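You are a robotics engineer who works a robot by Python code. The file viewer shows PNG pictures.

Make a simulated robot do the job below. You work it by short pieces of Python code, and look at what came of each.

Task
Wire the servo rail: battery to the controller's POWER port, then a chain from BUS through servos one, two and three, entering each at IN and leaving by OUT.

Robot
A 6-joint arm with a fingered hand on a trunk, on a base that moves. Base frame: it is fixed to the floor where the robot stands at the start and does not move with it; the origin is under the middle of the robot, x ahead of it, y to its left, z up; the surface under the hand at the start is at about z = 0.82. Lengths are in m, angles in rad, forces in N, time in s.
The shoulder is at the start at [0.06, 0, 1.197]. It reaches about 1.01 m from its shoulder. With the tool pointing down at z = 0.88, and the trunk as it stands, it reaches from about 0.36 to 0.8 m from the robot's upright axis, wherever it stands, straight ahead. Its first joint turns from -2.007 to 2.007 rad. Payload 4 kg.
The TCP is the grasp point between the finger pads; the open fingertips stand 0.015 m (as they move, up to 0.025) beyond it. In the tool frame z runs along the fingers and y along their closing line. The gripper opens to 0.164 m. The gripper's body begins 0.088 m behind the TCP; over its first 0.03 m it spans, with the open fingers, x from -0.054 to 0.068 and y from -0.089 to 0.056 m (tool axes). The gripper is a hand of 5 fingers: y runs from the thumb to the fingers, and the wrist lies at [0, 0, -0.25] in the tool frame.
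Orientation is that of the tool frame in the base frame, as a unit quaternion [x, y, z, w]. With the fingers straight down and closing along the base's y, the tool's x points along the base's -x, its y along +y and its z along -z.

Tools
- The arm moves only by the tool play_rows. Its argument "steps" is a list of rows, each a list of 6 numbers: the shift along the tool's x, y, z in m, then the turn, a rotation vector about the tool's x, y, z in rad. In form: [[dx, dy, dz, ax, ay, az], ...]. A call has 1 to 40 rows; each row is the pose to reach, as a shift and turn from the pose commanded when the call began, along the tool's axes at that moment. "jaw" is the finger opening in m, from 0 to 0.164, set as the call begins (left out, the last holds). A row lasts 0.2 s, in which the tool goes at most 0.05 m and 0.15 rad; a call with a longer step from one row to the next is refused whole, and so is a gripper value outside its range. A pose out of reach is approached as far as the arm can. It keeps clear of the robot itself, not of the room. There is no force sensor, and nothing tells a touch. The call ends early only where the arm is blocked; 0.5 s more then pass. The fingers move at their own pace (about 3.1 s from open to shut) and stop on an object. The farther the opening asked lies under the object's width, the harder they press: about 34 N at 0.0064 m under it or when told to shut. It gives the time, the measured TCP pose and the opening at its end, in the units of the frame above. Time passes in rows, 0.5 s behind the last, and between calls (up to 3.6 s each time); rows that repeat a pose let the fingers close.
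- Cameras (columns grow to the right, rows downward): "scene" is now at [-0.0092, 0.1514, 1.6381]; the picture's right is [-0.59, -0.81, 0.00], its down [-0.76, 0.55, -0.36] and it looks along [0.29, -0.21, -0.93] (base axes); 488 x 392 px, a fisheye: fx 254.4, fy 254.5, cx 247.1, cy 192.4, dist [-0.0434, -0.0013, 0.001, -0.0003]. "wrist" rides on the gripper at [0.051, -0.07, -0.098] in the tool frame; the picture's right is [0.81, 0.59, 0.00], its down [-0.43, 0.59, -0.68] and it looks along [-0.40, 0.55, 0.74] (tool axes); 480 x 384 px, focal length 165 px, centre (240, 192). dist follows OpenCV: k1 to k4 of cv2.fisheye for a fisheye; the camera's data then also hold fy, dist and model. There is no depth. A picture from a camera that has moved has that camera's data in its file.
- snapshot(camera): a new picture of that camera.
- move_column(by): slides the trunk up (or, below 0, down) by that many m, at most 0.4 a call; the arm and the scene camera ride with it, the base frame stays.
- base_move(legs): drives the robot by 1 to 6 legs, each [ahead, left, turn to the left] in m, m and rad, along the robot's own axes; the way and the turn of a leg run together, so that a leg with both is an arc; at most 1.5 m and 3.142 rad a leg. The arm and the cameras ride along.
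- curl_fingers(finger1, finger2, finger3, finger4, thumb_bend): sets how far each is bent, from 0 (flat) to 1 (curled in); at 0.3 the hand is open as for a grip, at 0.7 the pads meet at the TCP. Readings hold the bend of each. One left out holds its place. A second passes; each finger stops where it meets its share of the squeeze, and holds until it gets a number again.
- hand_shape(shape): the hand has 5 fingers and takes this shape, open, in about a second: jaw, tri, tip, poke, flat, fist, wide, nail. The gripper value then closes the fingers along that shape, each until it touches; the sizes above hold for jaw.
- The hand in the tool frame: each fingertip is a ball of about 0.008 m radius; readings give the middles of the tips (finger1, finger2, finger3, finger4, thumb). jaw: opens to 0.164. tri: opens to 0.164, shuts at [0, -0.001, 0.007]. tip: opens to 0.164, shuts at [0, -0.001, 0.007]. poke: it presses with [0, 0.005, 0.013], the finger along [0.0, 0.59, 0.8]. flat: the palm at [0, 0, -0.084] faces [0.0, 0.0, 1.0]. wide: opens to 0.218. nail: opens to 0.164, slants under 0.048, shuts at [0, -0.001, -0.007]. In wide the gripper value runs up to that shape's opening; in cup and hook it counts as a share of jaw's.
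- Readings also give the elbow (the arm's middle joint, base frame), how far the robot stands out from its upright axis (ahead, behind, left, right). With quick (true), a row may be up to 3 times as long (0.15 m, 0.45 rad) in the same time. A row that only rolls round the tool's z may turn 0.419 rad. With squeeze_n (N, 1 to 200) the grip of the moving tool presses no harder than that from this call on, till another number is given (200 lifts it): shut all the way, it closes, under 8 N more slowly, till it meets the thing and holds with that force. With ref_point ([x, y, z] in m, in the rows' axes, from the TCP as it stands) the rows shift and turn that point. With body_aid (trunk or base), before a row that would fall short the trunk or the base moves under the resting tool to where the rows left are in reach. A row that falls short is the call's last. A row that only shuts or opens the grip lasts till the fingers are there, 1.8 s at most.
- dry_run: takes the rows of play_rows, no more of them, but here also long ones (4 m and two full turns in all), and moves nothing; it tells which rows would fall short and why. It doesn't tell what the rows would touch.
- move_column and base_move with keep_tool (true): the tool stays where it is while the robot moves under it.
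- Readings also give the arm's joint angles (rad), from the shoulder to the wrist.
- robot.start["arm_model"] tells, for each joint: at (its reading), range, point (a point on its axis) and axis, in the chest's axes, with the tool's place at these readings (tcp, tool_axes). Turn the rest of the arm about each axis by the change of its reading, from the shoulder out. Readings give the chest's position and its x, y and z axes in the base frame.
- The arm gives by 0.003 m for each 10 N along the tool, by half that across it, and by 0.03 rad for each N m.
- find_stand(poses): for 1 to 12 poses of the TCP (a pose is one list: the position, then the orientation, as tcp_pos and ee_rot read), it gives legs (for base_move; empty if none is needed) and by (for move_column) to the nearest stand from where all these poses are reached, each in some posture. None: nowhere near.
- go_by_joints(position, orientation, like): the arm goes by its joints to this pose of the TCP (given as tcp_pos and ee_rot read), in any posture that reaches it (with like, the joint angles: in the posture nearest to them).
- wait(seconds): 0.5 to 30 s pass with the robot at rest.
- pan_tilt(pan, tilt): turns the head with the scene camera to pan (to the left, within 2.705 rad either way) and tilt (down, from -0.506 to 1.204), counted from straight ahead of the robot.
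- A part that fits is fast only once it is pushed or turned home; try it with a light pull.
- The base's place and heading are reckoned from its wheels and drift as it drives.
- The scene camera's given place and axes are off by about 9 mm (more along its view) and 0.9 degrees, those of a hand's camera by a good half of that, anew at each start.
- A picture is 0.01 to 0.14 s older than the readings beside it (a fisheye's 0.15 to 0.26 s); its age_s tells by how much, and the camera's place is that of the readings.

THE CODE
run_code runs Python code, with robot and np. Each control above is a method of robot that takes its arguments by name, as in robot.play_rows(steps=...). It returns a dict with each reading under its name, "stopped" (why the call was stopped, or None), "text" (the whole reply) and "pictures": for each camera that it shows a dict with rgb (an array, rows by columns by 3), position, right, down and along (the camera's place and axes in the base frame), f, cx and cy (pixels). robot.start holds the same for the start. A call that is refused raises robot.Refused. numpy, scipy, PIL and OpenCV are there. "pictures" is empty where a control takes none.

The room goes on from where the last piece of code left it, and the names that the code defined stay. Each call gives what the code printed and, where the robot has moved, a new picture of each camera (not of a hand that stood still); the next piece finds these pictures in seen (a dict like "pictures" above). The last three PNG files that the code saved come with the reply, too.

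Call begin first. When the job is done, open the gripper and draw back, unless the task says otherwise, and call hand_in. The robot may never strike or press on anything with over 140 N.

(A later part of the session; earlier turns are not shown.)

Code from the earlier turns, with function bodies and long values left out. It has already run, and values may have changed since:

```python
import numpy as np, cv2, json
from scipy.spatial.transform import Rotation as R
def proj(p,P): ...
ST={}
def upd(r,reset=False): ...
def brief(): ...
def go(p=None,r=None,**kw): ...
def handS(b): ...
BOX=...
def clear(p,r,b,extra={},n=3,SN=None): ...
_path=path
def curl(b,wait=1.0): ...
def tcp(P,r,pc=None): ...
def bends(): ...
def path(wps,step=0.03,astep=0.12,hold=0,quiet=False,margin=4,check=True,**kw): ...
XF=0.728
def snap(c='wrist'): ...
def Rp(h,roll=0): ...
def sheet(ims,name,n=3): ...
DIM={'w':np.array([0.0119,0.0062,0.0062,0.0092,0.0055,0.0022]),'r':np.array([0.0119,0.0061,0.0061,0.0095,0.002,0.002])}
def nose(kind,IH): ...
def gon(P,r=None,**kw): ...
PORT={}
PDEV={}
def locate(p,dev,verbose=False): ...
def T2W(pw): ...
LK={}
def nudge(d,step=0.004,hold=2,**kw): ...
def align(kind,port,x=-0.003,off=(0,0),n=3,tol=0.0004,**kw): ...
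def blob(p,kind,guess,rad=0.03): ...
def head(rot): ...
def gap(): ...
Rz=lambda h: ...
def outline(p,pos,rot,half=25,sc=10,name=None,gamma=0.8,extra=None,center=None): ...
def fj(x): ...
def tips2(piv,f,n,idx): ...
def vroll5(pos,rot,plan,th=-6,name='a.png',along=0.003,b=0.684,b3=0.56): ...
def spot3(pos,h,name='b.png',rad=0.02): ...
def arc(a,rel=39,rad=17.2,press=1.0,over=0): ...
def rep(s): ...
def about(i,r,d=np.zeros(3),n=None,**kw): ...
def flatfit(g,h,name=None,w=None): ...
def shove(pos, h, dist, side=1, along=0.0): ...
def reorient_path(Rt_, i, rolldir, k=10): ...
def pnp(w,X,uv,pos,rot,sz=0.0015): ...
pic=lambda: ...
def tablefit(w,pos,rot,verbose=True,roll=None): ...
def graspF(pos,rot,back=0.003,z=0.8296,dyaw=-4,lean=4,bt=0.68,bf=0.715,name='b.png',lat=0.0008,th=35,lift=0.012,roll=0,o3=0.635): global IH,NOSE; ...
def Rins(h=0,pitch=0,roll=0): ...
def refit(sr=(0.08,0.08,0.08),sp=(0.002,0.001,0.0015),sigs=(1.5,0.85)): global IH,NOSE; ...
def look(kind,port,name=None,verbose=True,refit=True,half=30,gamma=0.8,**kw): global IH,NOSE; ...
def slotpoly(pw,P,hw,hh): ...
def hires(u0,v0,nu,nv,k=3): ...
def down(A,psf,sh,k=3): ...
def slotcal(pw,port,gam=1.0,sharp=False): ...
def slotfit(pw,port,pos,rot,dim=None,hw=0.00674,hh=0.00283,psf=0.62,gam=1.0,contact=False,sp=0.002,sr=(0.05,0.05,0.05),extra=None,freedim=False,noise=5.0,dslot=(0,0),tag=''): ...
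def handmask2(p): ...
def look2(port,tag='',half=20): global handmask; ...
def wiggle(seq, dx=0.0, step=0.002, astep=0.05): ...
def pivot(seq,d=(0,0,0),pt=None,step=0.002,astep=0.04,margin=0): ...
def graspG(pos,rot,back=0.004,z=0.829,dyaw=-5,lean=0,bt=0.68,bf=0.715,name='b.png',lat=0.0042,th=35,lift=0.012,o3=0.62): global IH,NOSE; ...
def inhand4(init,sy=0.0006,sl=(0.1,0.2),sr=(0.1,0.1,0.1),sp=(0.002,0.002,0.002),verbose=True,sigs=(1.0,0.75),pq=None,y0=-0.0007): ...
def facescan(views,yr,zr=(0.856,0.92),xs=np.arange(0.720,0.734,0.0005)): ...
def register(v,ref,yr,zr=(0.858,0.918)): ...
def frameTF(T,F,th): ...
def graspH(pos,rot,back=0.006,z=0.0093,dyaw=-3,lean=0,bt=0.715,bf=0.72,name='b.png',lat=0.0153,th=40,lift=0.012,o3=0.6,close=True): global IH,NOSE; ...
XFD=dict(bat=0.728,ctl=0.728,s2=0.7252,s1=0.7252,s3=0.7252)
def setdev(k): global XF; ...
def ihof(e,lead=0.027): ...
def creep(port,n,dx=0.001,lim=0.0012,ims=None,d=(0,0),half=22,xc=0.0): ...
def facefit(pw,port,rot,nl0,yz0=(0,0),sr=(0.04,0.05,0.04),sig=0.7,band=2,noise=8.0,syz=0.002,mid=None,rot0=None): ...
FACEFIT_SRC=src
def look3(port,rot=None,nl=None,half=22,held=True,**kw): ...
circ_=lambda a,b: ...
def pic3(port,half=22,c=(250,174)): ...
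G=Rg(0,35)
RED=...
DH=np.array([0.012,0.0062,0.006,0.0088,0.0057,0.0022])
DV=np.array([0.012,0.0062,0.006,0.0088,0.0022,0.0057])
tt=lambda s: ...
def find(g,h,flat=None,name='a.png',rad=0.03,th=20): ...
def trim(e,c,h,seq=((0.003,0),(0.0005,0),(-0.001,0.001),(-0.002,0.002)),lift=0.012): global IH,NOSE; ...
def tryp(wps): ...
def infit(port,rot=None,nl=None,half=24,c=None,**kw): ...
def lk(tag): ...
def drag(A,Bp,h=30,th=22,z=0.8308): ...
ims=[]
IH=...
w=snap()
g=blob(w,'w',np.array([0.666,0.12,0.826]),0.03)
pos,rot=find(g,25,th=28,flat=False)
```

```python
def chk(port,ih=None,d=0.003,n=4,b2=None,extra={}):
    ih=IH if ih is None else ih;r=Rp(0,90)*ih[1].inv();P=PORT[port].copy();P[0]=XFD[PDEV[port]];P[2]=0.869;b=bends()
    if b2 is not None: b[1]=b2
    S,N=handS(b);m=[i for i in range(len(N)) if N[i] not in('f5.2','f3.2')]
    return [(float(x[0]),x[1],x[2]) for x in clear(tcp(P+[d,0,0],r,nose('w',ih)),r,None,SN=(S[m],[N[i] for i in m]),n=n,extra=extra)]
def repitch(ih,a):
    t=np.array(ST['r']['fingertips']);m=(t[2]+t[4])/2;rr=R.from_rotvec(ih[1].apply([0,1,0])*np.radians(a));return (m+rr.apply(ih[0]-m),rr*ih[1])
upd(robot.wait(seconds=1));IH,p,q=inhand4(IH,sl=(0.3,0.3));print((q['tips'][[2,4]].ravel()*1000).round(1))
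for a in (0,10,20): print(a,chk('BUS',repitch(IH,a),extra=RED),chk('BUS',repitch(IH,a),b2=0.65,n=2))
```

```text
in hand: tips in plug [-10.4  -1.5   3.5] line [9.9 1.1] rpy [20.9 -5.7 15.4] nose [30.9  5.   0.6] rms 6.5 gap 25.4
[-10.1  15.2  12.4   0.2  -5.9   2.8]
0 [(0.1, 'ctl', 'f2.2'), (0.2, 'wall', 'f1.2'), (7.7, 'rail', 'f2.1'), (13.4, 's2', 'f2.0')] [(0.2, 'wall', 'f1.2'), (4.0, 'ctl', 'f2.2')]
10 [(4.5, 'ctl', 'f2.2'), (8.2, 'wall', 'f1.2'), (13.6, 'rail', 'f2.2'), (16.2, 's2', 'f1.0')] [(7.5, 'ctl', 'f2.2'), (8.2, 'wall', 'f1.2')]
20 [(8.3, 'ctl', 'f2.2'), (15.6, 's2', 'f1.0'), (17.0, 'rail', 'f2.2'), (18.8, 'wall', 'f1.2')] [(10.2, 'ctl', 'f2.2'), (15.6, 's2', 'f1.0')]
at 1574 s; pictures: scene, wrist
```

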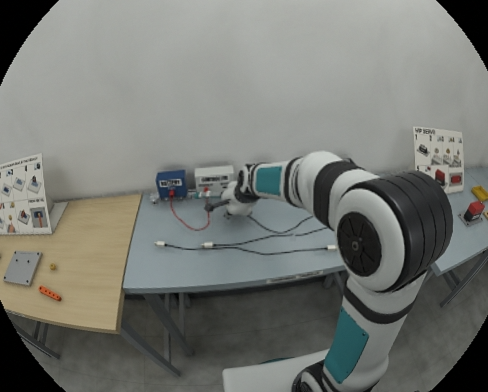

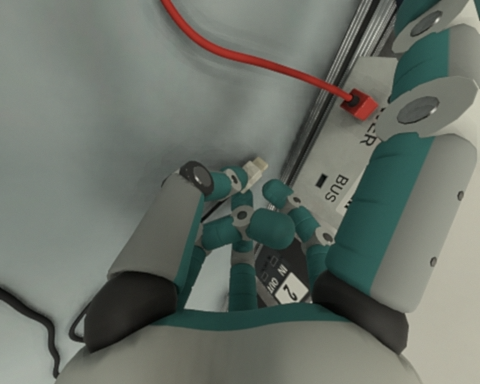

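```python
NOSE=nose('w',IH)
r1=Rins(25,0,20);gon([0.67,0.13,0.865],r1,step=0.008,astep=0.06,quiet=True)
r2=Rins(15,0,55);r3=Rins(12,0,90)
W_=[(tcp([0.675,0.135,0.878],r2,NOSE),r2),(tcp([0.685,0.14,0.876],r3,NOSE),r3)];print(tryp(W_))
path(W_,step=0.01,astep=0.06,quiet=True,hold=2);brief()
for k in range(2): IH,p,q=inhand4(IH,sl=(0.3,0.3),sr=(0.15,0.15,0.15),sigs=(1.4,0.8))
NOSE=nose('w',IH);outline(q,*IH,25,10,'a.png');print((q['tips'][[2,4]].ravel()*1000).round(1))
for a in (0,10,20): print(a,chk('BUS',repitch(IH,a),extra=RED))
```

```text
every row is in reach
t 1581.3 p [0.6573 0.1233 0.8833] err [ 0.0002 -0.0017  0.0002] rerr [ 0.0002 -0.0076 -0.0011] w 0.0993 stop None J [0.166, 0.394, 0.0, 1.784, 1.265, 1.169, 0.777]
in hand: tips in plug [-9.6 -2.   3.9] line [13.5 -4.5] rpy [27.9 -8.7 17.4] nose [29.6  6.   2.6] rms 7.5 gap 24.4
in hand: tips in plug [-9.6 -2.   3.8] line [13.8 -4.6] rpy [27.9 -8.9 17.7] nose [29.5  6.1  2.8] rms 7.1 gap 24.4
[-10.1  15.2  12.4   0.3  -4.6   2.7]
0 [(-6.0, 'wall', 'f1.2'), (-1.2, 'ctl', 'f2.2'), (9.5, 'rail', 'f2.1'), (11.3, 's2', 'f2.0')]
10 [(-0.1, 'wall', 'f1.2'), (3.6, 'ctl', 'f2.2'), (13.6, 'rail', 'f2.2'), (19.6, 's2', 'f2.0')]
20 [(7.4, 'ctl', 'f2.2'), (8.5, 'wall', 'f1.2'), (16.8, 'rail', 'f2.2'), (24.8, 's2', 'f1.0')]
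at 1581 s; pictures: scene, wrist, a.png
```

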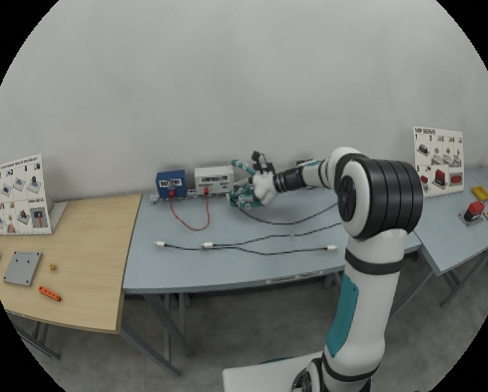

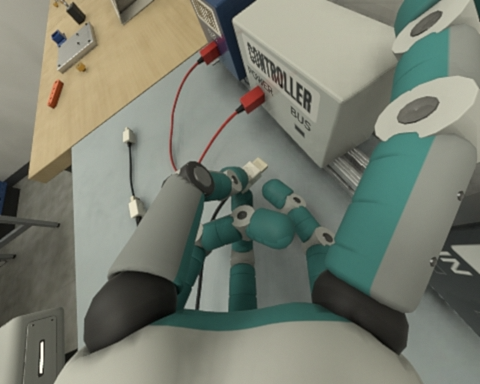

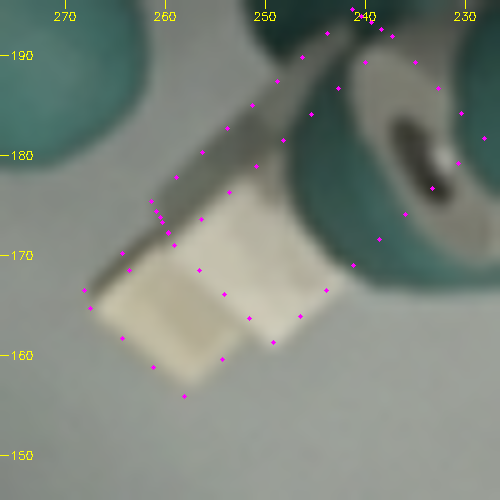

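```python
def square(port,dy,ang,press=0.0012,dz=0.0):
    global IH,NOSE
    r=Rins(-ang,0,90);t=np.array(ST['r']['fingertips']);M=(t[2]+t[4])/2;C=IH[0]+IH[1].apply([0.0208,0,-0.0057]);P=PORT[port]+[0,dy+0.0057,dz]
    go(tcp(P+[-0.02,0,0],r,C),r,step=0.008,astep=0.06,quiet=True);go(tcp(P+[-0.006,0,0],r,C),r,step=0.005,hold=2,quiet=True)
    look('w',port,verbose=False,half=25,sl=(0.3,0.3),sr=(0.08,0.1,0.08));ims=[LK['im']];C=IH[0]+IH[1].apply([0.0208,0,-0.0057]);Cw=LK['tp']+LK['tr'].apply(C);print('corner',(Cw-P)*1000)
    nudge([P[0]+press-Cw[0],0,0],step=0.002);v=LK['tr'].apply(M-C);a0=-head(LK['tr']*IH[1]);p0=ST['cp'].copy()
    path([(p0+Rz(a).apply(v)-v+[0.0008*a/a0,0,0],ST['cR']) for a in np.linspace(0,a0,6)[1:]],step=0.002,hold=2,quiet=True,margin=0,check=False)
    IH=repitch(IH,a0);NOSE=nose('w',IH);look('w',port,verbose=False,half=25,sl=(0.3,0.3),sr=(0.1,0.15,0.1),sigs=(1.5,0.8));ims.append(LK['im']);return ims
ims=square('BUS',0.02,24);sheet(ims,'a.png',2);print(chk('BUS',extra=RED))
```

```text
in hand: tips in plug [-9.6 -2.5  4.3] line [11.8 -2.8] rpy [26.3 -8.1 15.8] nose [29.8  5.8  2. ] rms 9.7 gap 24.4
  nose-port mm [-9.33 17.96 -2.1 ] ray@face [ 26.1 -31.9] rpy [ 87.8   1.8 -23.9] | tool vs cmd [-1.3 -3.  -1.5] tips [-10.1  15.2  12.4   0.3  -4.6   2.7]
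corner [-7.0271 -2.5315 -2.3252]
in hand: tips in plug [-7.6 -1.   2.7] line [2.3 8.7] rpy [24.7 18.6 16. ] nose [ 25.2   3.1 -10.5] rms 7.1 gap 23.4
  nose-port mm [-1.45 17.61 -8.74] ray@face [ 19.4 -13.9] rpy [89.7 13.9  0.4] | tool vs cmd [-1.4 -1.9 -1.6] tips [-11.8  13.2  12.    0.5  -4.    1.9]
[(4.6, 'ctl', 'f2.2'), (14.9, 'table', 'f3.0'), (16.2, 'rail', 'f2.2'), (28.9, 's2', 'f1.1')]
at 1589 s; pictures: scene, wrist, a.png
```

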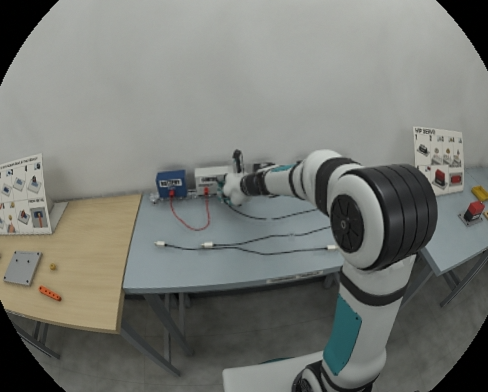

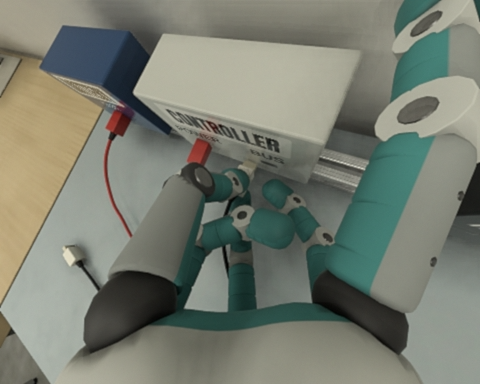

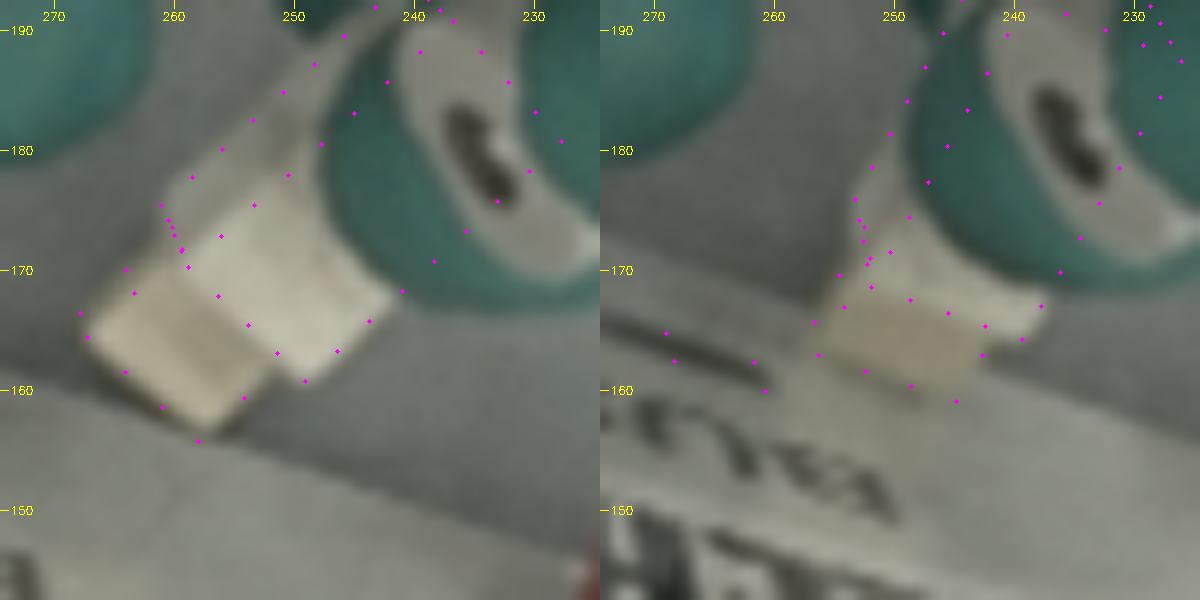

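```python
import inspect
print(G.as_euler('xyz',degrees=True), DV,DH)
print(robot.start.keys())
print(robot.start.get('text','')[:1500])
```

```text
[167.7908 -33.0591  21.6359] [0.012  0.0062 0.006  0.0088 0.0022 0.0057] [0.012  0.0062 0.006  0.0088 0.0057 0.0022]
dict_keys(['stopped', 'text', 'time_s', 'tcp_pos', 'ee_rot', 'gripper_width', 'shape', 'bend', 'fingertips', 'joint angles', 'elbow', 'trunk travel left (down, up)', 'robot x, y, heading', 'stands out', 'chest position', 'chest axes', 'head pan, tilt', 'pictures', 'arm_model'])
time_s: 0.0
tcp_pos: [0.5192, -0.0074, 1.136]
ee_rot: [0.0, 1.0, -0.001, 0.0]
gripper_width: 0.164
shape: jaw
bend: [0.3, 0.3, 0.3, 0.3, 0.3]
fingertips: [[0.0848, -0.0281, 0.0066], [0.0528, 0.0728, 0.0078], [-0.0531, 0.0722, 0.0067], [-0.0854, -0.028, 0.0072], [0.0002, -0.0905, 0.0078]]
joint angles: [0.019, 0.126, 0.0, 1.934, 0.0, 1.082, -1.59]
elbow: [0.1445, -0.0032, 1.5421]
trunk travel left (down, up): [-0.725, 0.265]
robot x, y, heading: [0.0004, -0.0002, 0.002]
stands out: [0.616, 0.308, 0.308, 0.308]
chest position: [0.0012, 0.0005, 1.1966]
chest axes: [[1.0, 0.0, -0.001], [0.0, 1.0, -0.0008], [0.001, 0.0008, 1.0]]
head pan, tilt: [-0.625, 1.201]
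at 1589 s; pictures: none, as the robot has not moved
```

```python
nudge([-0.006,0,0],step=0.003)
look('w','BUS',half=30);ims=[LK['im']]
print(IH[0],(G*IH[1]).as_euler('xyz',degrees=True))
sheet(ims,'a.png',1)
print(chk('BUS',extra=RED))
```

```text
in hand: tips in plug [-8.4 -1.4  4. ] line [4.2 5.6] rpy [24.6 12.5 13.4] nose [26.9  2.  -9. ] rms 9.9 gap 25.6
loc [0.82, 0.82, 0.9, 0.96, 0.98, 0.97, 0.0, 0.97] shift [ 0.3516 -1.2296  0.5063] res 1.3
  nose-port mm [-6.47 14.1  -9.93] ray@face [ 21.5 -32.7] rpy [88.6 13.5 -6.6] | tool vs cmd [-1.1 -3.  -2. ] tips [-12.6  15.4  12.2   0.5  -4.    1.9]
[-0.0021  0.0022  0.0148] [24.6053 12.4942 13.3703]
[(2.5, 'ctl', 'f2.2'), (14.9, 'table', 'f3.0'), (15.3, 'rail', 'f2.2'), (22.5, 'wall', 'f1.2')]
at 1590 s; pictures: scene, wrist, a.png
```

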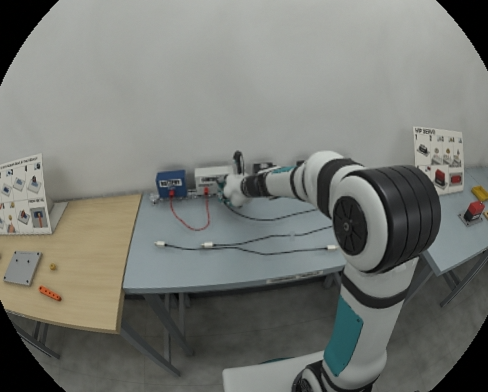

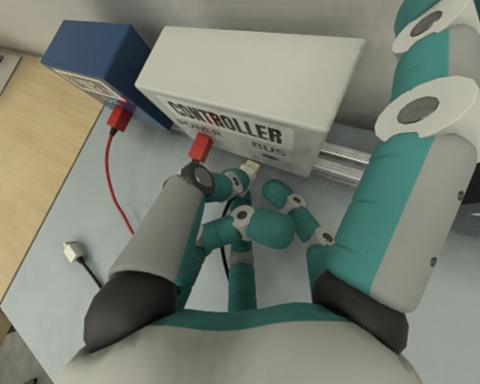

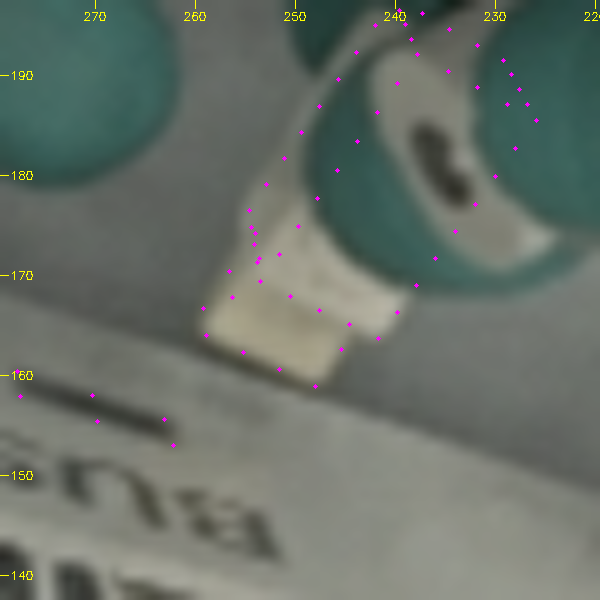

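```python
print(ST['r']['shape'],ST['r']['bend'],ST['r']['gripper_width'],ST['b'])
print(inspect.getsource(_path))
print(DIM,BOX)
for b2 in [0.0,0.2,0.3,0.4,0.48,0.55,0.61,0.63,0.65,0.67]:
    print(b2,chk('BUS',b2=b2,extra=RED,d=0.002))
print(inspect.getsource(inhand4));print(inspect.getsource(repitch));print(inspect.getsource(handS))
```

```text
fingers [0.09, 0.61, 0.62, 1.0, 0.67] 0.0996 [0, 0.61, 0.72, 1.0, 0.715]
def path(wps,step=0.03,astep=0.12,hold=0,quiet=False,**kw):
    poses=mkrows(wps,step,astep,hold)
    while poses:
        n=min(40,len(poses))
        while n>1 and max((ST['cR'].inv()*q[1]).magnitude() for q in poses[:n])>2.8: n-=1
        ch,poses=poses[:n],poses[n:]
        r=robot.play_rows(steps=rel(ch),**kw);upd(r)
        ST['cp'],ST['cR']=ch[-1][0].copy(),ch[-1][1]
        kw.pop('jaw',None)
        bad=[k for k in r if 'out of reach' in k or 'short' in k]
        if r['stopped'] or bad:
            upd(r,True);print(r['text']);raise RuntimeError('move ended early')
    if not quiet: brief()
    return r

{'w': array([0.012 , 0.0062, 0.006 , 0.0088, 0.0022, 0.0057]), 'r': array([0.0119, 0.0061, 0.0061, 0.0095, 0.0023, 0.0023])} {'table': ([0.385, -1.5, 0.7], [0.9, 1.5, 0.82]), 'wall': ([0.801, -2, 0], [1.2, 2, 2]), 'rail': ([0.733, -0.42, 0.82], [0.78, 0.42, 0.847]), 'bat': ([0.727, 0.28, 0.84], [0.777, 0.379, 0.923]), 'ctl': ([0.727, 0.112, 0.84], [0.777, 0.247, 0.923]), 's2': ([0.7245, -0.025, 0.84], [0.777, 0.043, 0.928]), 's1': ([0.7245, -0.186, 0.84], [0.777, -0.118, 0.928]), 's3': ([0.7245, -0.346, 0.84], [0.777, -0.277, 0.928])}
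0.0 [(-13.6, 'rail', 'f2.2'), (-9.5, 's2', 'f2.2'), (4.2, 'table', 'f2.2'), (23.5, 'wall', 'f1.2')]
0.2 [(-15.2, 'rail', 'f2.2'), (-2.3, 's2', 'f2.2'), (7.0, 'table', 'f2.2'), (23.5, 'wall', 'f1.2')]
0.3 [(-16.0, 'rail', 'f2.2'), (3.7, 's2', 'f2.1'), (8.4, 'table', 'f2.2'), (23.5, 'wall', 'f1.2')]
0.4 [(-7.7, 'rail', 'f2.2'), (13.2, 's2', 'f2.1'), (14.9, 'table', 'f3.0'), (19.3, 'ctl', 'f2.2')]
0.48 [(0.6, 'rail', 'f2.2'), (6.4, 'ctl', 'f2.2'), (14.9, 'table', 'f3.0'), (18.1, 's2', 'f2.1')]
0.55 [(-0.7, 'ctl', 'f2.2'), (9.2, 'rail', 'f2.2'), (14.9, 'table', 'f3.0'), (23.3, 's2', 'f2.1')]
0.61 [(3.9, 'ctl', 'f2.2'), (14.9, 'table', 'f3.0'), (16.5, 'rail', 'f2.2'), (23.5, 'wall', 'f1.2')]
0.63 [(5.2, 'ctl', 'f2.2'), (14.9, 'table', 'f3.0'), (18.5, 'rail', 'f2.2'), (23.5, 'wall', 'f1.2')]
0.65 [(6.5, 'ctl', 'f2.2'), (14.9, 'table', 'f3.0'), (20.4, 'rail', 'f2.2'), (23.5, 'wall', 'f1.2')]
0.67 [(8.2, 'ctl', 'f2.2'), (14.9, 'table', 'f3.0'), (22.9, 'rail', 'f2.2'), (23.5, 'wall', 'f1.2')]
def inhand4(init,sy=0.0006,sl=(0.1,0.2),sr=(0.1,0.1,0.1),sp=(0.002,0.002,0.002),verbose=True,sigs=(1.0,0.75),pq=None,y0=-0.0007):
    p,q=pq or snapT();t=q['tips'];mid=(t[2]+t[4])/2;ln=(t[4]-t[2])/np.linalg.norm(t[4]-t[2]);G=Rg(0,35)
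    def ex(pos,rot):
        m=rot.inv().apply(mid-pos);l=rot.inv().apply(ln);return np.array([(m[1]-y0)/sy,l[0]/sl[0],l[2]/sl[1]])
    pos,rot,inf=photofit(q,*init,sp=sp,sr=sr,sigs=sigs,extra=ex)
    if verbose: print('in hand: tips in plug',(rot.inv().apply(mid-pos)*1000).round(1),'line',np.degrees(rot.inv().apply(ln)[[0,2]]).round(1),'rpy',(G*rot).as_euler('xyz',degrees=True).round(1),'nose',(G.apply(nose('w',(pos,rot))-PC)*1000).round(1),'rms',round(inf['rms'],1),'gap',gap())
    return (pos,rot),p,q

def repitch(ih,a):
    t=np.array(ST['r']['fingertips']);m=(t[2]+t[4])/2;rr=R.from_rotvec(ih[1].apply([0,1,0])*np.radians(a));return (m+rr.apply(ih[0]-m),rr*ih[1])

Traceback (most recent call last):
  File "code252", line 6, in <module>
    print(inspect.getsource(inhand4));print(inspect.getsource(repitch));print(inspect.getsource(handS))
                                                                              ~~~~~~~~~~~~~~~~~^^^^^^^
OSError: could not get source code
at 1590 s; pictures: none, as the robot has not moved
```

```python
r=Rins(0,0,90)
P=PORT['BUS']
nudge([-0.004,0,0])
gon(P+[-0.008,0.017,0.002],r,step=0.005,astep=0.05,hold=2,quiet=True)
curl([None,0.625,None,None,None],0.5)
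look('w','BUS',half=30,sl=(0.3,0.3),sr=(0.06,0.1,0.08));ims=[LK['im']]
look('w','BUS',half=18,sl=(0.3,0.3),sr=(0.06,0.1,0.08));ims.append(LK['im'])
sheet(ims,'a.png',2)
print(ST['r']['bend'])
```

```text
in hand: tips in plug [-7.9 -1.9  3.5] line [6.1 0.4] rpy [30.2 11.3 14.9] nose [26.4  3.1 -7.4] rms 11.8 gap 25.6
loc [0.87, 0.9, 0.91, 0.98, 0.98, 0.96, 0.0, 0.97] shift [ 0.0619 -2.5523  1.1944] res 0.9
  nose-port mm [-10.9   13.25   1.5 ] ray@face [ 22.  -19.5] rpy [95.2 -1.8 -0.4] | tool vs cmd [-2.3 -2.9 -2.2] tips [-12.6  15.4  12.2   0.5  -4.    1.9]
in hand: tips in plug [-7.8 -2.   3.4] line [6.5 0.4] rpy [30.2 11.1 15.3] nose [26.3  3.4 -7.1] rms 12.3 gap 25.6
loc [0.87, 0.9, 0.91, 0.98, 0.98, 0.96, 0.0, 0.97] shift [ 0.054  -2.5435  1.206 ] res 0.9
  nose-port mm [-11.03  13.13   1.83] ray@face [ 22.  -19.4] rpy [95.1 -2.2 -0.4] | tool vs cmd [-2.3 -2.9 -2.2] tips [-12.6  15.4  12.2   0.5  -4.    1.9]
Traceback (most recent call last):
  File "code253", line 8, in <module>
    sheet(ims,'a.png',2)
    ~~~~~^^^^^^^^^^^^^^^
  File "code26", line 95, in sheet
    ims=list(ims)+[ims[0]*0]*(-len(ims)%n);Image.fromarray(np.vstack([np.hstack(ims[i:i+n]) for i in range(0,len(ims),n)])).save(name)
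                                                                      ~~~~~~~~~^^^^^^^^^^^^
ValueError: all the input array dimensions except for the concatenation axis must match exactly, but along dimension 0, the array at index 0 has size 600 and the array at index 1 has size 576
at 1594 s; pictures: scene, wrist
```

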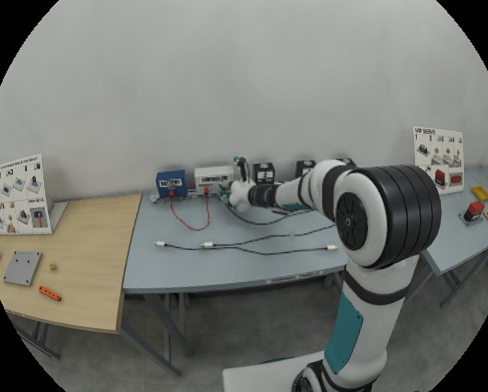

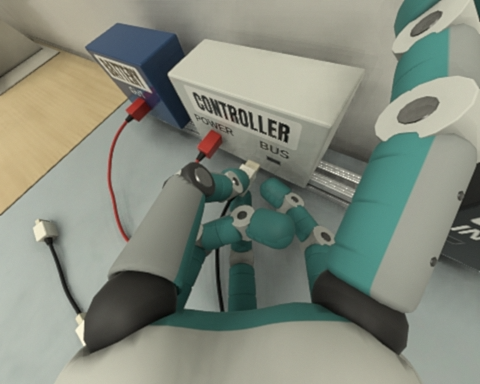

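```python
def setline(ih,a0=None,a1=0.0):
    pass
IH,p,q=inhand4(IH,sl=(0.1,0.04),sr=(0.1,0.05,0.05));NOSE=nose('w',IH)
nudge([0.007,0,0.001]);look('w','BUS',verbose=False,half=15,sl=(0.2,0.05),sp=(0.0008,)*3);ims=[LK['im']];REC=[(ST['cp'].copy(),LK['pw'])]
for i in range(5):
    nudge([0.001 if i else 0.0015,0,0]);look('w','BUS',verbose=False,half=15,sl=(0.2,0.05),sp=(0.0005,)*3);ims.append(LK['im']);REC.append((ST['cp'].copy(),LK['pw']))
    print('     cmd x %.2f tool x %.2f'%(ST['cp'][0]*1000,LK['tp'][0]*1000))
    if LK['tp'][0]-ST['cp'][0]<-0.0036: break
sheet(ims,'a.png',3)
```

```text
in hand: tips in plug [-7.9 -2.   3.2] line [5.8 1. ] rpy [29.6 11.8 14.9] nose [26.4  3.1 -7.3] rms 11.5 gap 25.6
in hand: tips in plug [-8.2 -1.7  2.9] line [3.2 0.5] rpy [29.9 14.8 13.6] nose [26.7  2.  -8.7] rms 9.8 gap 25.6
  nose-port mm [-2.77 14.3   2.26] ray@face [16.5 -3.1] rpy [95.1  0.4  2.5] | tool vs cmd [-1.5 -2.6 -1. ] tips [-12.6  15.4  12.2   0.5  -4.    1.9]
in hand: tips in plug [-8.4 -1.5  2.7] line [2.7 0.3] rpy [29.9 14.6 12.9] nose [27.1  1.5 -8.6] rms 9.2 gap 25.6
  nose-port mm [-2.08 14.67  1.66] ray@face [16.3 -2.3] rpy [95.2  1.1  1.9] | tool vs cmd [-2.5 -1.8 -1.1] tips [-12.6  15.4  12.2   0.5  -4.    1.9]
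     cmd x 698.46 tool x 695.97
in hand: tips in plug [-8.1 -1.   2.3] line [1.9 1.8] rpy [29.4 15.2 12.6] nose [26.9  1.3 -8.7] rms 8.8 gap 24.5
  nose-port mm [-1.69 14.77  0.98] ray@face [16.1 -2.3] rpy [94.8  1.7  2.4] | tool vs cmd [-2.9 -1.9 -1.5] tips [-12.2  14.3  12.1   0.5  -4.    1.9]
     cmd x 699.46 tool x 696.58
in hand: tips in plug [-7.8 -0.9  2.6] line [2.5 1.4] rpy [29.9 14.6 13. ] nose [26.6  1.5 -8.6] rms 9.2 gap 24.5
  nose-port mm [-1.67 14.73  0.95] ray@face [16.1 -2.3] rpy [95.3  1.1  2.1] | tool vs cmd [-3.6 -2.  -1.8] tips [-12.2  14.3  12.1   0.5  -4.    1.9]
     cmd x 700.46 tool x 696.89
in hand: tips in plug [-7.4 -1.   2.6] line [4.  2.4] rpy [30.9 14.4 12.8] nose [25.8  1.3 -8.8] rms 9.4 gap 25.2
  nose-port mm [-1.5  14.78  0.72] ray@face [16.  -2.3] rpy [96.2  1.3  1.9] | tool vs cmd [-3.6 -2.3 -1.9] tips [-13.5  14.2  12.3   0.5  -4.    1.9]
     cmd x 701.46 tool x 697.84
at 1598 s; pictures: scene, wrist, a.png
```

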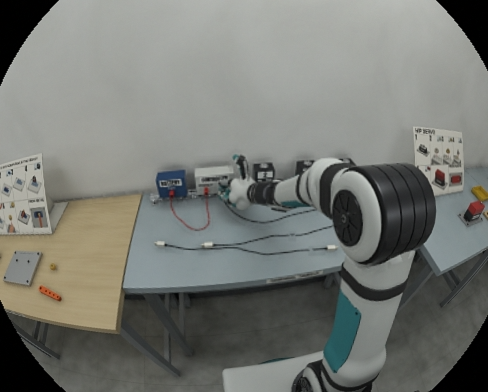

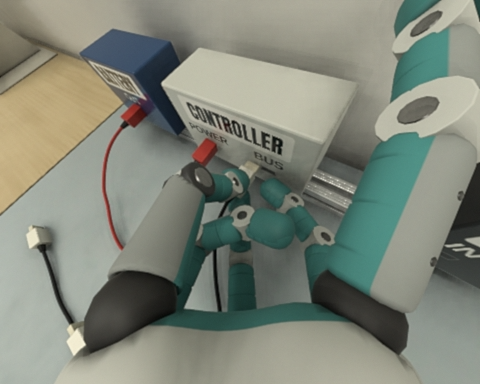

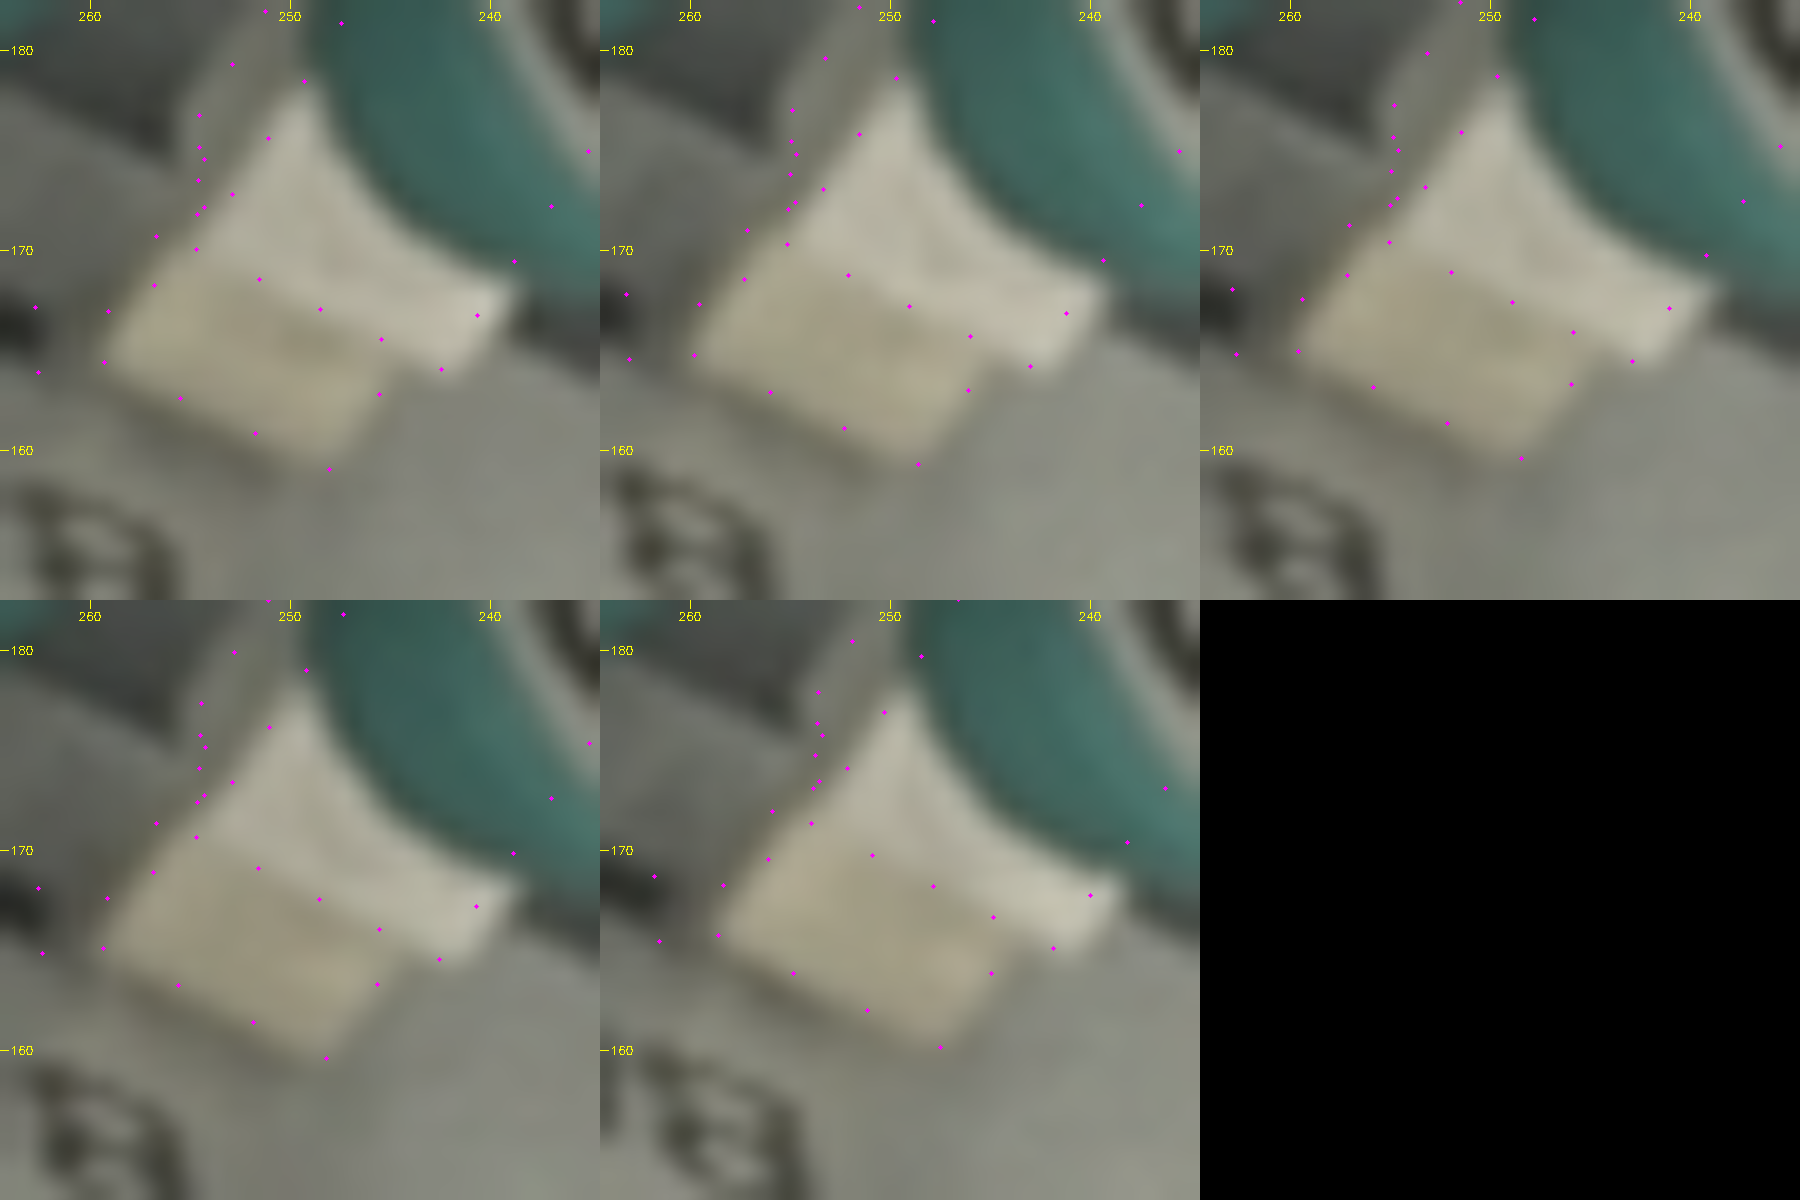

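```python
nudge([-0.007,0,0],step=0.003)
look('w','BUS',verbose=False,half=15,sl=(0.2,0.05),sp=(0.0008,)*3);ims=[LK['im']]
r=R.from_euler('xyz',[-2.5,-1.0,-1.5],degrees=True)*ST['cR']
N=ST['cp']+ST['cR'].apply(NOSE)
gon(N+[0,-0.0014-LK['e'][1],0.0033-LK['e'][2]],r,step=0.004,hold=2,quiet=True,margin=0)
look('w','BUS',verbose=False,half=15,sl=(0.2,0.05),sp=(0.0008,)*3);ims.append(LK['im'])
align('w','BUS',x=-0.0035,off=(-0.0014,0.0033),half=15,sl=(0.2,0.05),sp=(0.0008,)*3);ims.append(LK['im'])
sheet(ims,'a.png',3)
```

```text
in hand: tips in plug [-7.2 -1.3  3.2] line [4.1 0.5] rpy [30.9 13.4 15. ] nose [25.8  3.  -8.1] rms 10.9 gap 24.2
  nose-port mm [-5.59 15.08  3.07] ray@face [19.6 -7.6] rpy [95.8 -1.4  1.7] | tool vs cmd [-1.  -1.9 -1.5] tips [-11.8  14.2  12.1   0.5  -4.    1.9]
in hand: tips in plug [-7.  -1.5  2.6] line [6.1 1. ] rpy [30.9 13.  17.1] nose [25.4  3.8 -7.2] rms 13.8 gap 24.2
  nose-port mm [-6.35 -1.41  3.81] ray@face [ 2.8 -7.8] rpy [92.9 -4.3  0.8] | tool vs cmd [-1.4 -1.5 -2.1] tips [-11.8  14.2  12.1   0.5  -4.    1.9]
in hand: tips in plug [-7.1 -1.4  2.6] line [4.  1.5] rpy [30.1 14.4 15.4] nose [25.7  2.9 -7.9] rms 12.5 gap 24.2
  nose-port mm [-3.51 -1.71  2.85] ray@face [ 0.6 -3.6] rpy [92.5 -2.   1.2] | tool vs cmd [-1.7 -2.  -1.4] tips [-11.8  14.2  12.1   0.5  -4.    1.9]
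in hand: tips in plug [-7.2 -1.3  2.5] line [4.3 1.3] rpy [30.4 14.4 15.8] nose [25.7  3.  -8. ] rms 11.7 gap 24.2
  nose-port mm [-3.52 -1.63  2.83] ray@face [ 0.7 -3.7] rpy [92.7 -2.3  1.4] | tool vs cmd [-1.7 -2.3 -1.9] tips [-11.8  14.2  12.1   0.5  -4.    1.9]
in hand: tips in plug [-7.1 -1.3  2.5] line [4.6 1.3] rpy [30.4 14.1 16. ] nose [25.6  3.1 -7.8] rms 12.0 gap 24.2
  nose-port mm [-3.86 -1.7   3.74] ray@face [ 0.9 -3.4] rpy [92.6 -2.6  1.3] | tool vs cmd [-2.  -2.6 -1.5] tips [-11.8  14.2  12.1   0.5  -4.    1.9]
at 1602 s; pictures: scene, wrist, a.png
```

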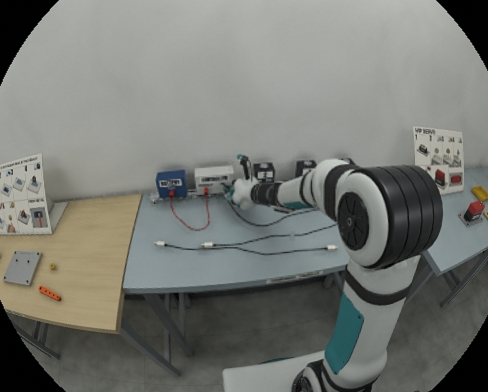

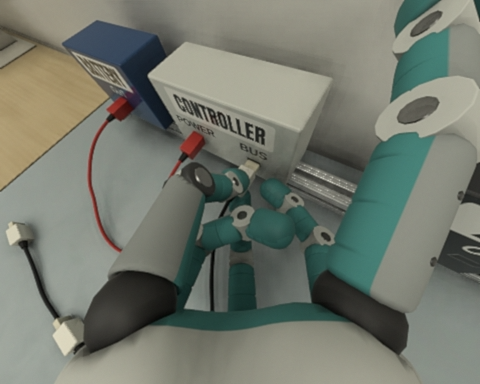

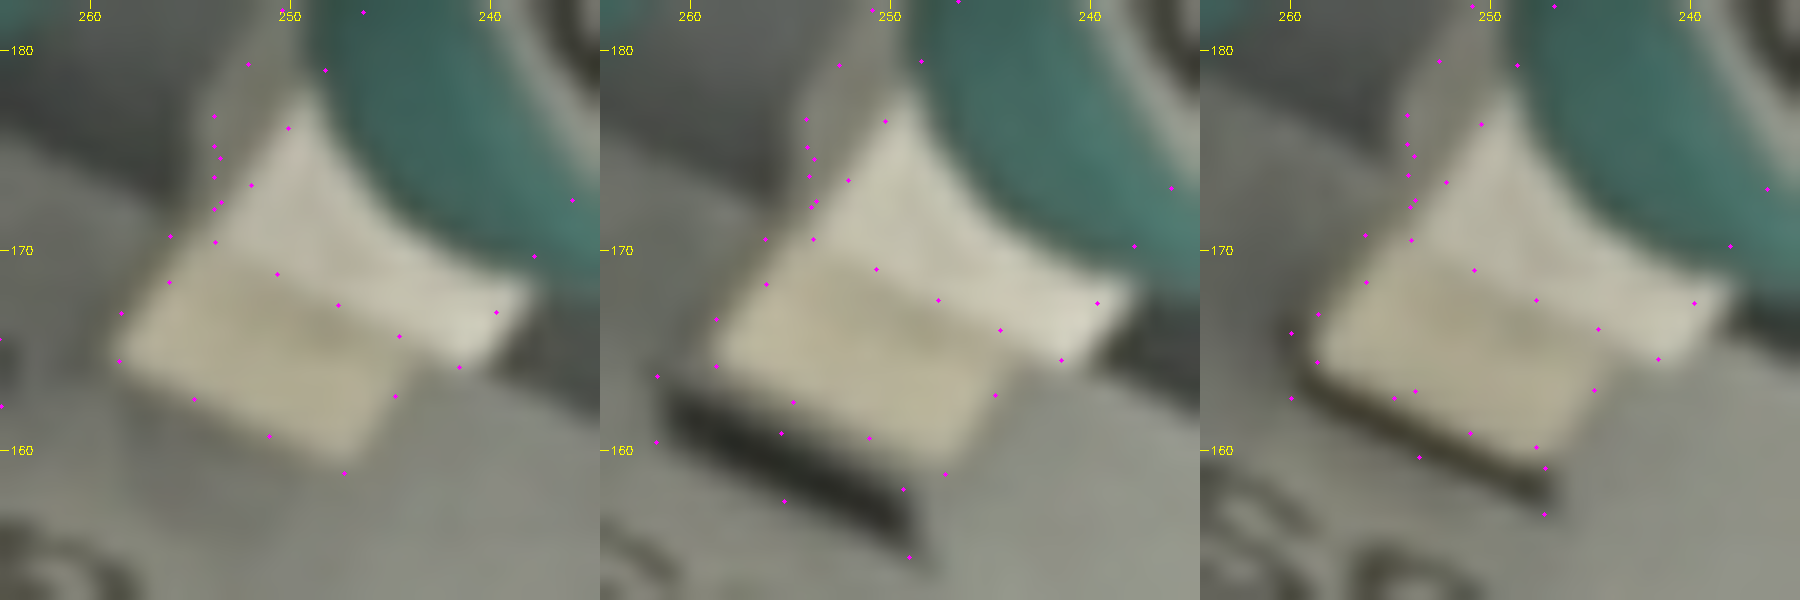

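```python
def lk(port,half=15,**kw):
    global IH,NOSE
    IH,p,q=inhand4(IH,**{'sr':(0.03,0.05,0.04),'sp':(0.0008,)*3,'sl':(0.2,0.05),'verbose':False,**kw});NOSE=nose('w',IH)
    pw=locate(p,PDEV[port],False);tp_,tr=T2W(pw);N=tp_+tr.apply(NOSE);e=N-PORT[port];t=q['tips'];mid=(t[2]+t[4])/2
    o=pw['position'];Nf=o+(N-o)*(XF-o[0])/(N[0]-o[0]);f=lambda v:' '.join('%.1f'%x for x in v)
    print('e',f(e*1000),'| ray',f((Nf-PORT[port])[1:]*1000),'| rpy',f((tr*IH[1]).as_euler('xyz',degrees=True)),'| lag',f((tp_-ST['cp'])*1000),'| enc',f((ST['p']-ST['cp'])*1000),'| tips',f(IH[1].inv().apply(mid-IH[0])*1000),'gap',gap(),'cmdx %.1f'%(ST['cp'][0]*1000))
    P=PORT[port];ex=[P+[0,a*0.0066,b*0.0027] for a in(-1,1) for b in(-1,1)]
    im=outline(q,*IH,half,int(225/half),None,extra=proj(pw,np.array(ex)),gamma=0.8,center=LK.get('c',(250,168)))
    LK.update(e=e,pw=pw,q=q,im=im,tr=tr,tp=tp_,ray=(Nf-PORT[port])[1:]);return im
ims=[]
for i in range(5):
    nudge([0.001,0,0]);ims.append(lk('BUS'))
    if LK['tp'][0]-ST['cp'][0]<-0.0032: break
sheet(ims,'a.png',3)
```

```text
e -3.0 -1.8 3.1 | ray 0.2 -2.4 | rpy 92.6 -1.4 1.3 | lag -2.3 -2.8 -1.6 | enc -1.1 -2.9 -1.5 | tips -7.2 -1.3 2.7 gap 24.2 cmdx 698.0
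e -2.0 -1.4 2.6 | ray -0.1 -1.1 | rpy 93.2 -0.5 0.5 | lag -2.2 -2.5 -1.7 | enc -1.5 -1.0 -0.5 | tips -7.1 -1.3 3.1 gap 24.2 cmdx 699.0
e -1.0 -0.8 1.1 | ray -0.2 -0.8 | rpy 93.1 2.4 0.7 | lag -2.3 -1.9 -1.8 | enc 0.0 -1.6 -2.0 | tips -7.1 -1.3 3.0 gap 24.2 cmdx 700.0
e -0.7 -0.4 0.5 | ray 0.1 -0.8 | rpy 93.7 4.1 1.6 | lag -2.7 -2.1 -1.6 | enc -2.3 -1.4 -1.7 | tips -6.9 -1.2 3.3 gap 24.2 cmdx 701.0
e -0.3 0.1 -0.3 | ray 0.3 -0.9 | rpy 94.3 6.0 3.1 | lag -3.3 -2.4 -1.5 | enc -2.9 -1.6 -1.6 | tips -7.0 -1.2 3.3 gap 24.2 cmdx 702.0
at 1606 s; pictures: scene, wrist, a.png
```

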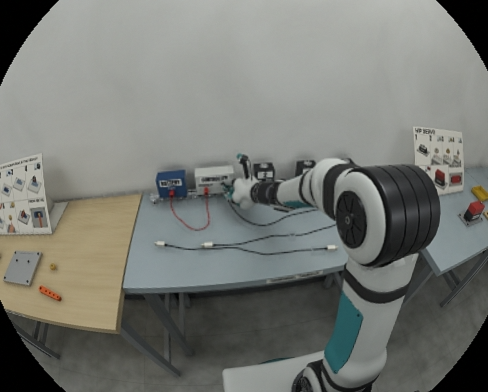

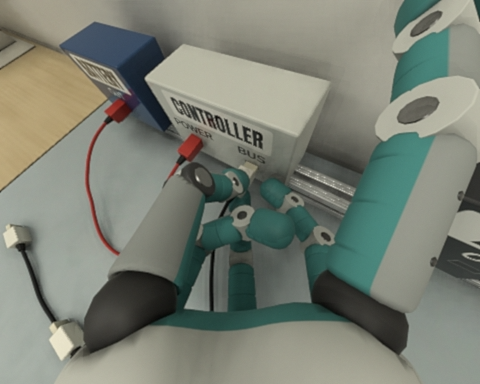

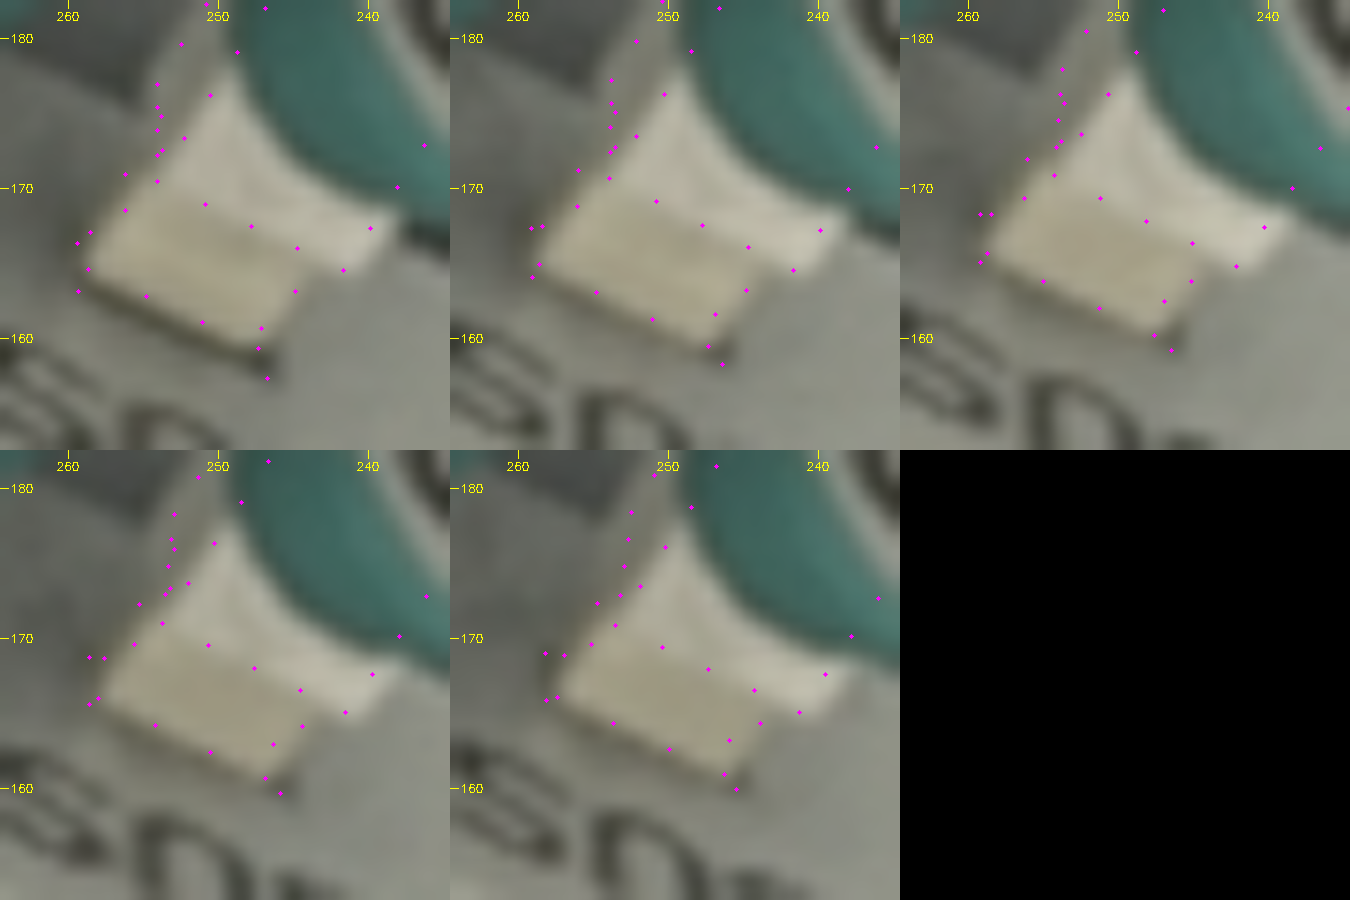

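```python
ims=[]
look3('BUS',Rp(0,92),0.0073,half=15);ims.append(LK['im'])
for i in range(2):
    nudge([0.001,0,0]);look3('BUS',half=15);ims.append(LK['im'])
sheet(ims,'a.png',3)
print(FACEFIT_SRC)
```

```text
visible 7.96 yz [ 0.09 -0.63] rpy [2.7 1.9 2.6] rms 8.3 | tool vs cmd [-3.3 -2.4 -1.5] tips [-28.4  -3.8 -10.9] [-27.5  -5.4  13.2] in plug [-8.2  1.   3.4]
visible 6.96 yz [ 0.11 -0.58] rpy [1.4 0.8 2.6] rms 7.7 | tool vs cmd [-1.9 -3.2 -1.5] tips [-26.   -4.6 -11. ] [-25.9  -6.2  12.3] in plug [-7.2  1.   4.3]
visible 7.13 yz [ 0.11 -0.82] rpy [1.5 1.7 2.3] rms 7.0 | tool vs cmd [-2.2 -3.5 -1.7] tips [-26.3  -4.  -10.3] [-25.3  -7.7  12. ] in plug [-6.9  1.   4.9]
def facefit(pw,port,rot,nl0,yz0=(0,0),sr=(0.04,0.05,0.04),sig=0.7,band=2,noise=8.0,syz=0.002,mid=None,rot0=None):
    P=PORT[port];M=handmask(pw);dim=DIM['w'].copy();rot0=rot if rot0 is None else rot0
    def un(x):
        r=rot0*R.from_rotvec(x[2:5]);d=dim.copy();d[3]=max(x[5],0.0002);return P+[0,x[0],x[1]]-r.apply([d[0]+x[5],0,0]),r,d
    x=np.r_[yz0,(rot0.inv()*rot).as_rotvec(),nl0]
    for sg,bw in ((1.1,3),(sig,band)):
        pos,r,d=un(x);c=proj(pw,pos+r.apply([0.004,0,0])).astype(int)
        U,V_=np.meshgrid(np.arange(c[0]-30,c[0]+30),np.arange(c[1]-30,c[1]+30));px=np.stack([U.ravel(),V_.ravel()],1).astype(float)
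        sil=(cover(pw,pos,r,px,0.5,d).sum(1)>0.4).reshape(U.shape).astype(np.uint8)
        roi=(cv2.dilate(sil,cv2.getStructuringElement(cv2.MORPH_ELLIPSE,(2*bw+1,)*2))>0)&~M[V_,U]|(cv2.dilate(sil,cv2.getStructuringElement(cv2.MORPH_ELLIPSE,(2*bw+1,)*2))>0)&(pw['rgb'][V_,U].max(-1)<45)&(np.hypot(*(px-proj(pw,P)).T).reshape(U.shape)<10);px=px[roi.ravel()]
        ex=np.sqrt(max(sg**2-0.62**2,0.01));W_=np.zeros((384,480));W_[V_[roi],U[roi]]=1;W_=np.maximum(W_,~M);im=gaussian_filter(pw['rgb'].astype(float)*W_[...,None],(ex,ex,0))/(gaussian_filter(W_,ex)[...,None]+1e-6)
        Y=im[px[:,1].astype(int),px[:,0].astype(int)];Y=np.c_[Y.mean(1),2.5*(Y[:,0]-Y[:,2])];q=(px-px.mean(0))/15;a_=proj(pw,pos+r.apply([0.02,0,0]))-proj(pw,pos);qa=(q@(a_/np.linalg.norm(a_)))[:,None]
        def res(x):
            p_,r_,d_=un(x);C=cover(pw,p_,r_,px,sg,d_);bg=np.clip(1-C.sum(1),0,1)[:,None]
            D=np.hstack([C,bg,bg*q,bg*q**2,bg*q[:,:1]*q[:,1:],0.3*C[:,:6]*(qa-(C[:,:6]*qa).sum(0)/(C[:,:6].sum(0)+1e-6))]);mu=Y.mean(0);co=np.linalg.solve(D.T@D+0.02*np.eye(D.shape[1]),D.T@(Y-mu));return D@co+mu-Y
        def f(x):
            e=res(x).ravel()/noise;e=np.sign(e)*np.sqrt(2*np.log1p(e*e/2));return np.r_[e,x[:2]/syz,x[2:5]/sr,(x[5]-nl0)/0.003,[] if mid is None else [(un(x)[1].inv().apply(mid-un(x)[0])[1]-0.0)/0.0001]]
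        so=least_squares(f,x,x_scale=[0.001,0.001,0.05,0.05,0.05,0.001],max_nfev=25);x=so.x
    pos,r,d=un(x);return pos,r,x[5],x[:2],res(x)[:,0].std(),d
at 1607 s; pictures: scene, wrist, a.png
```

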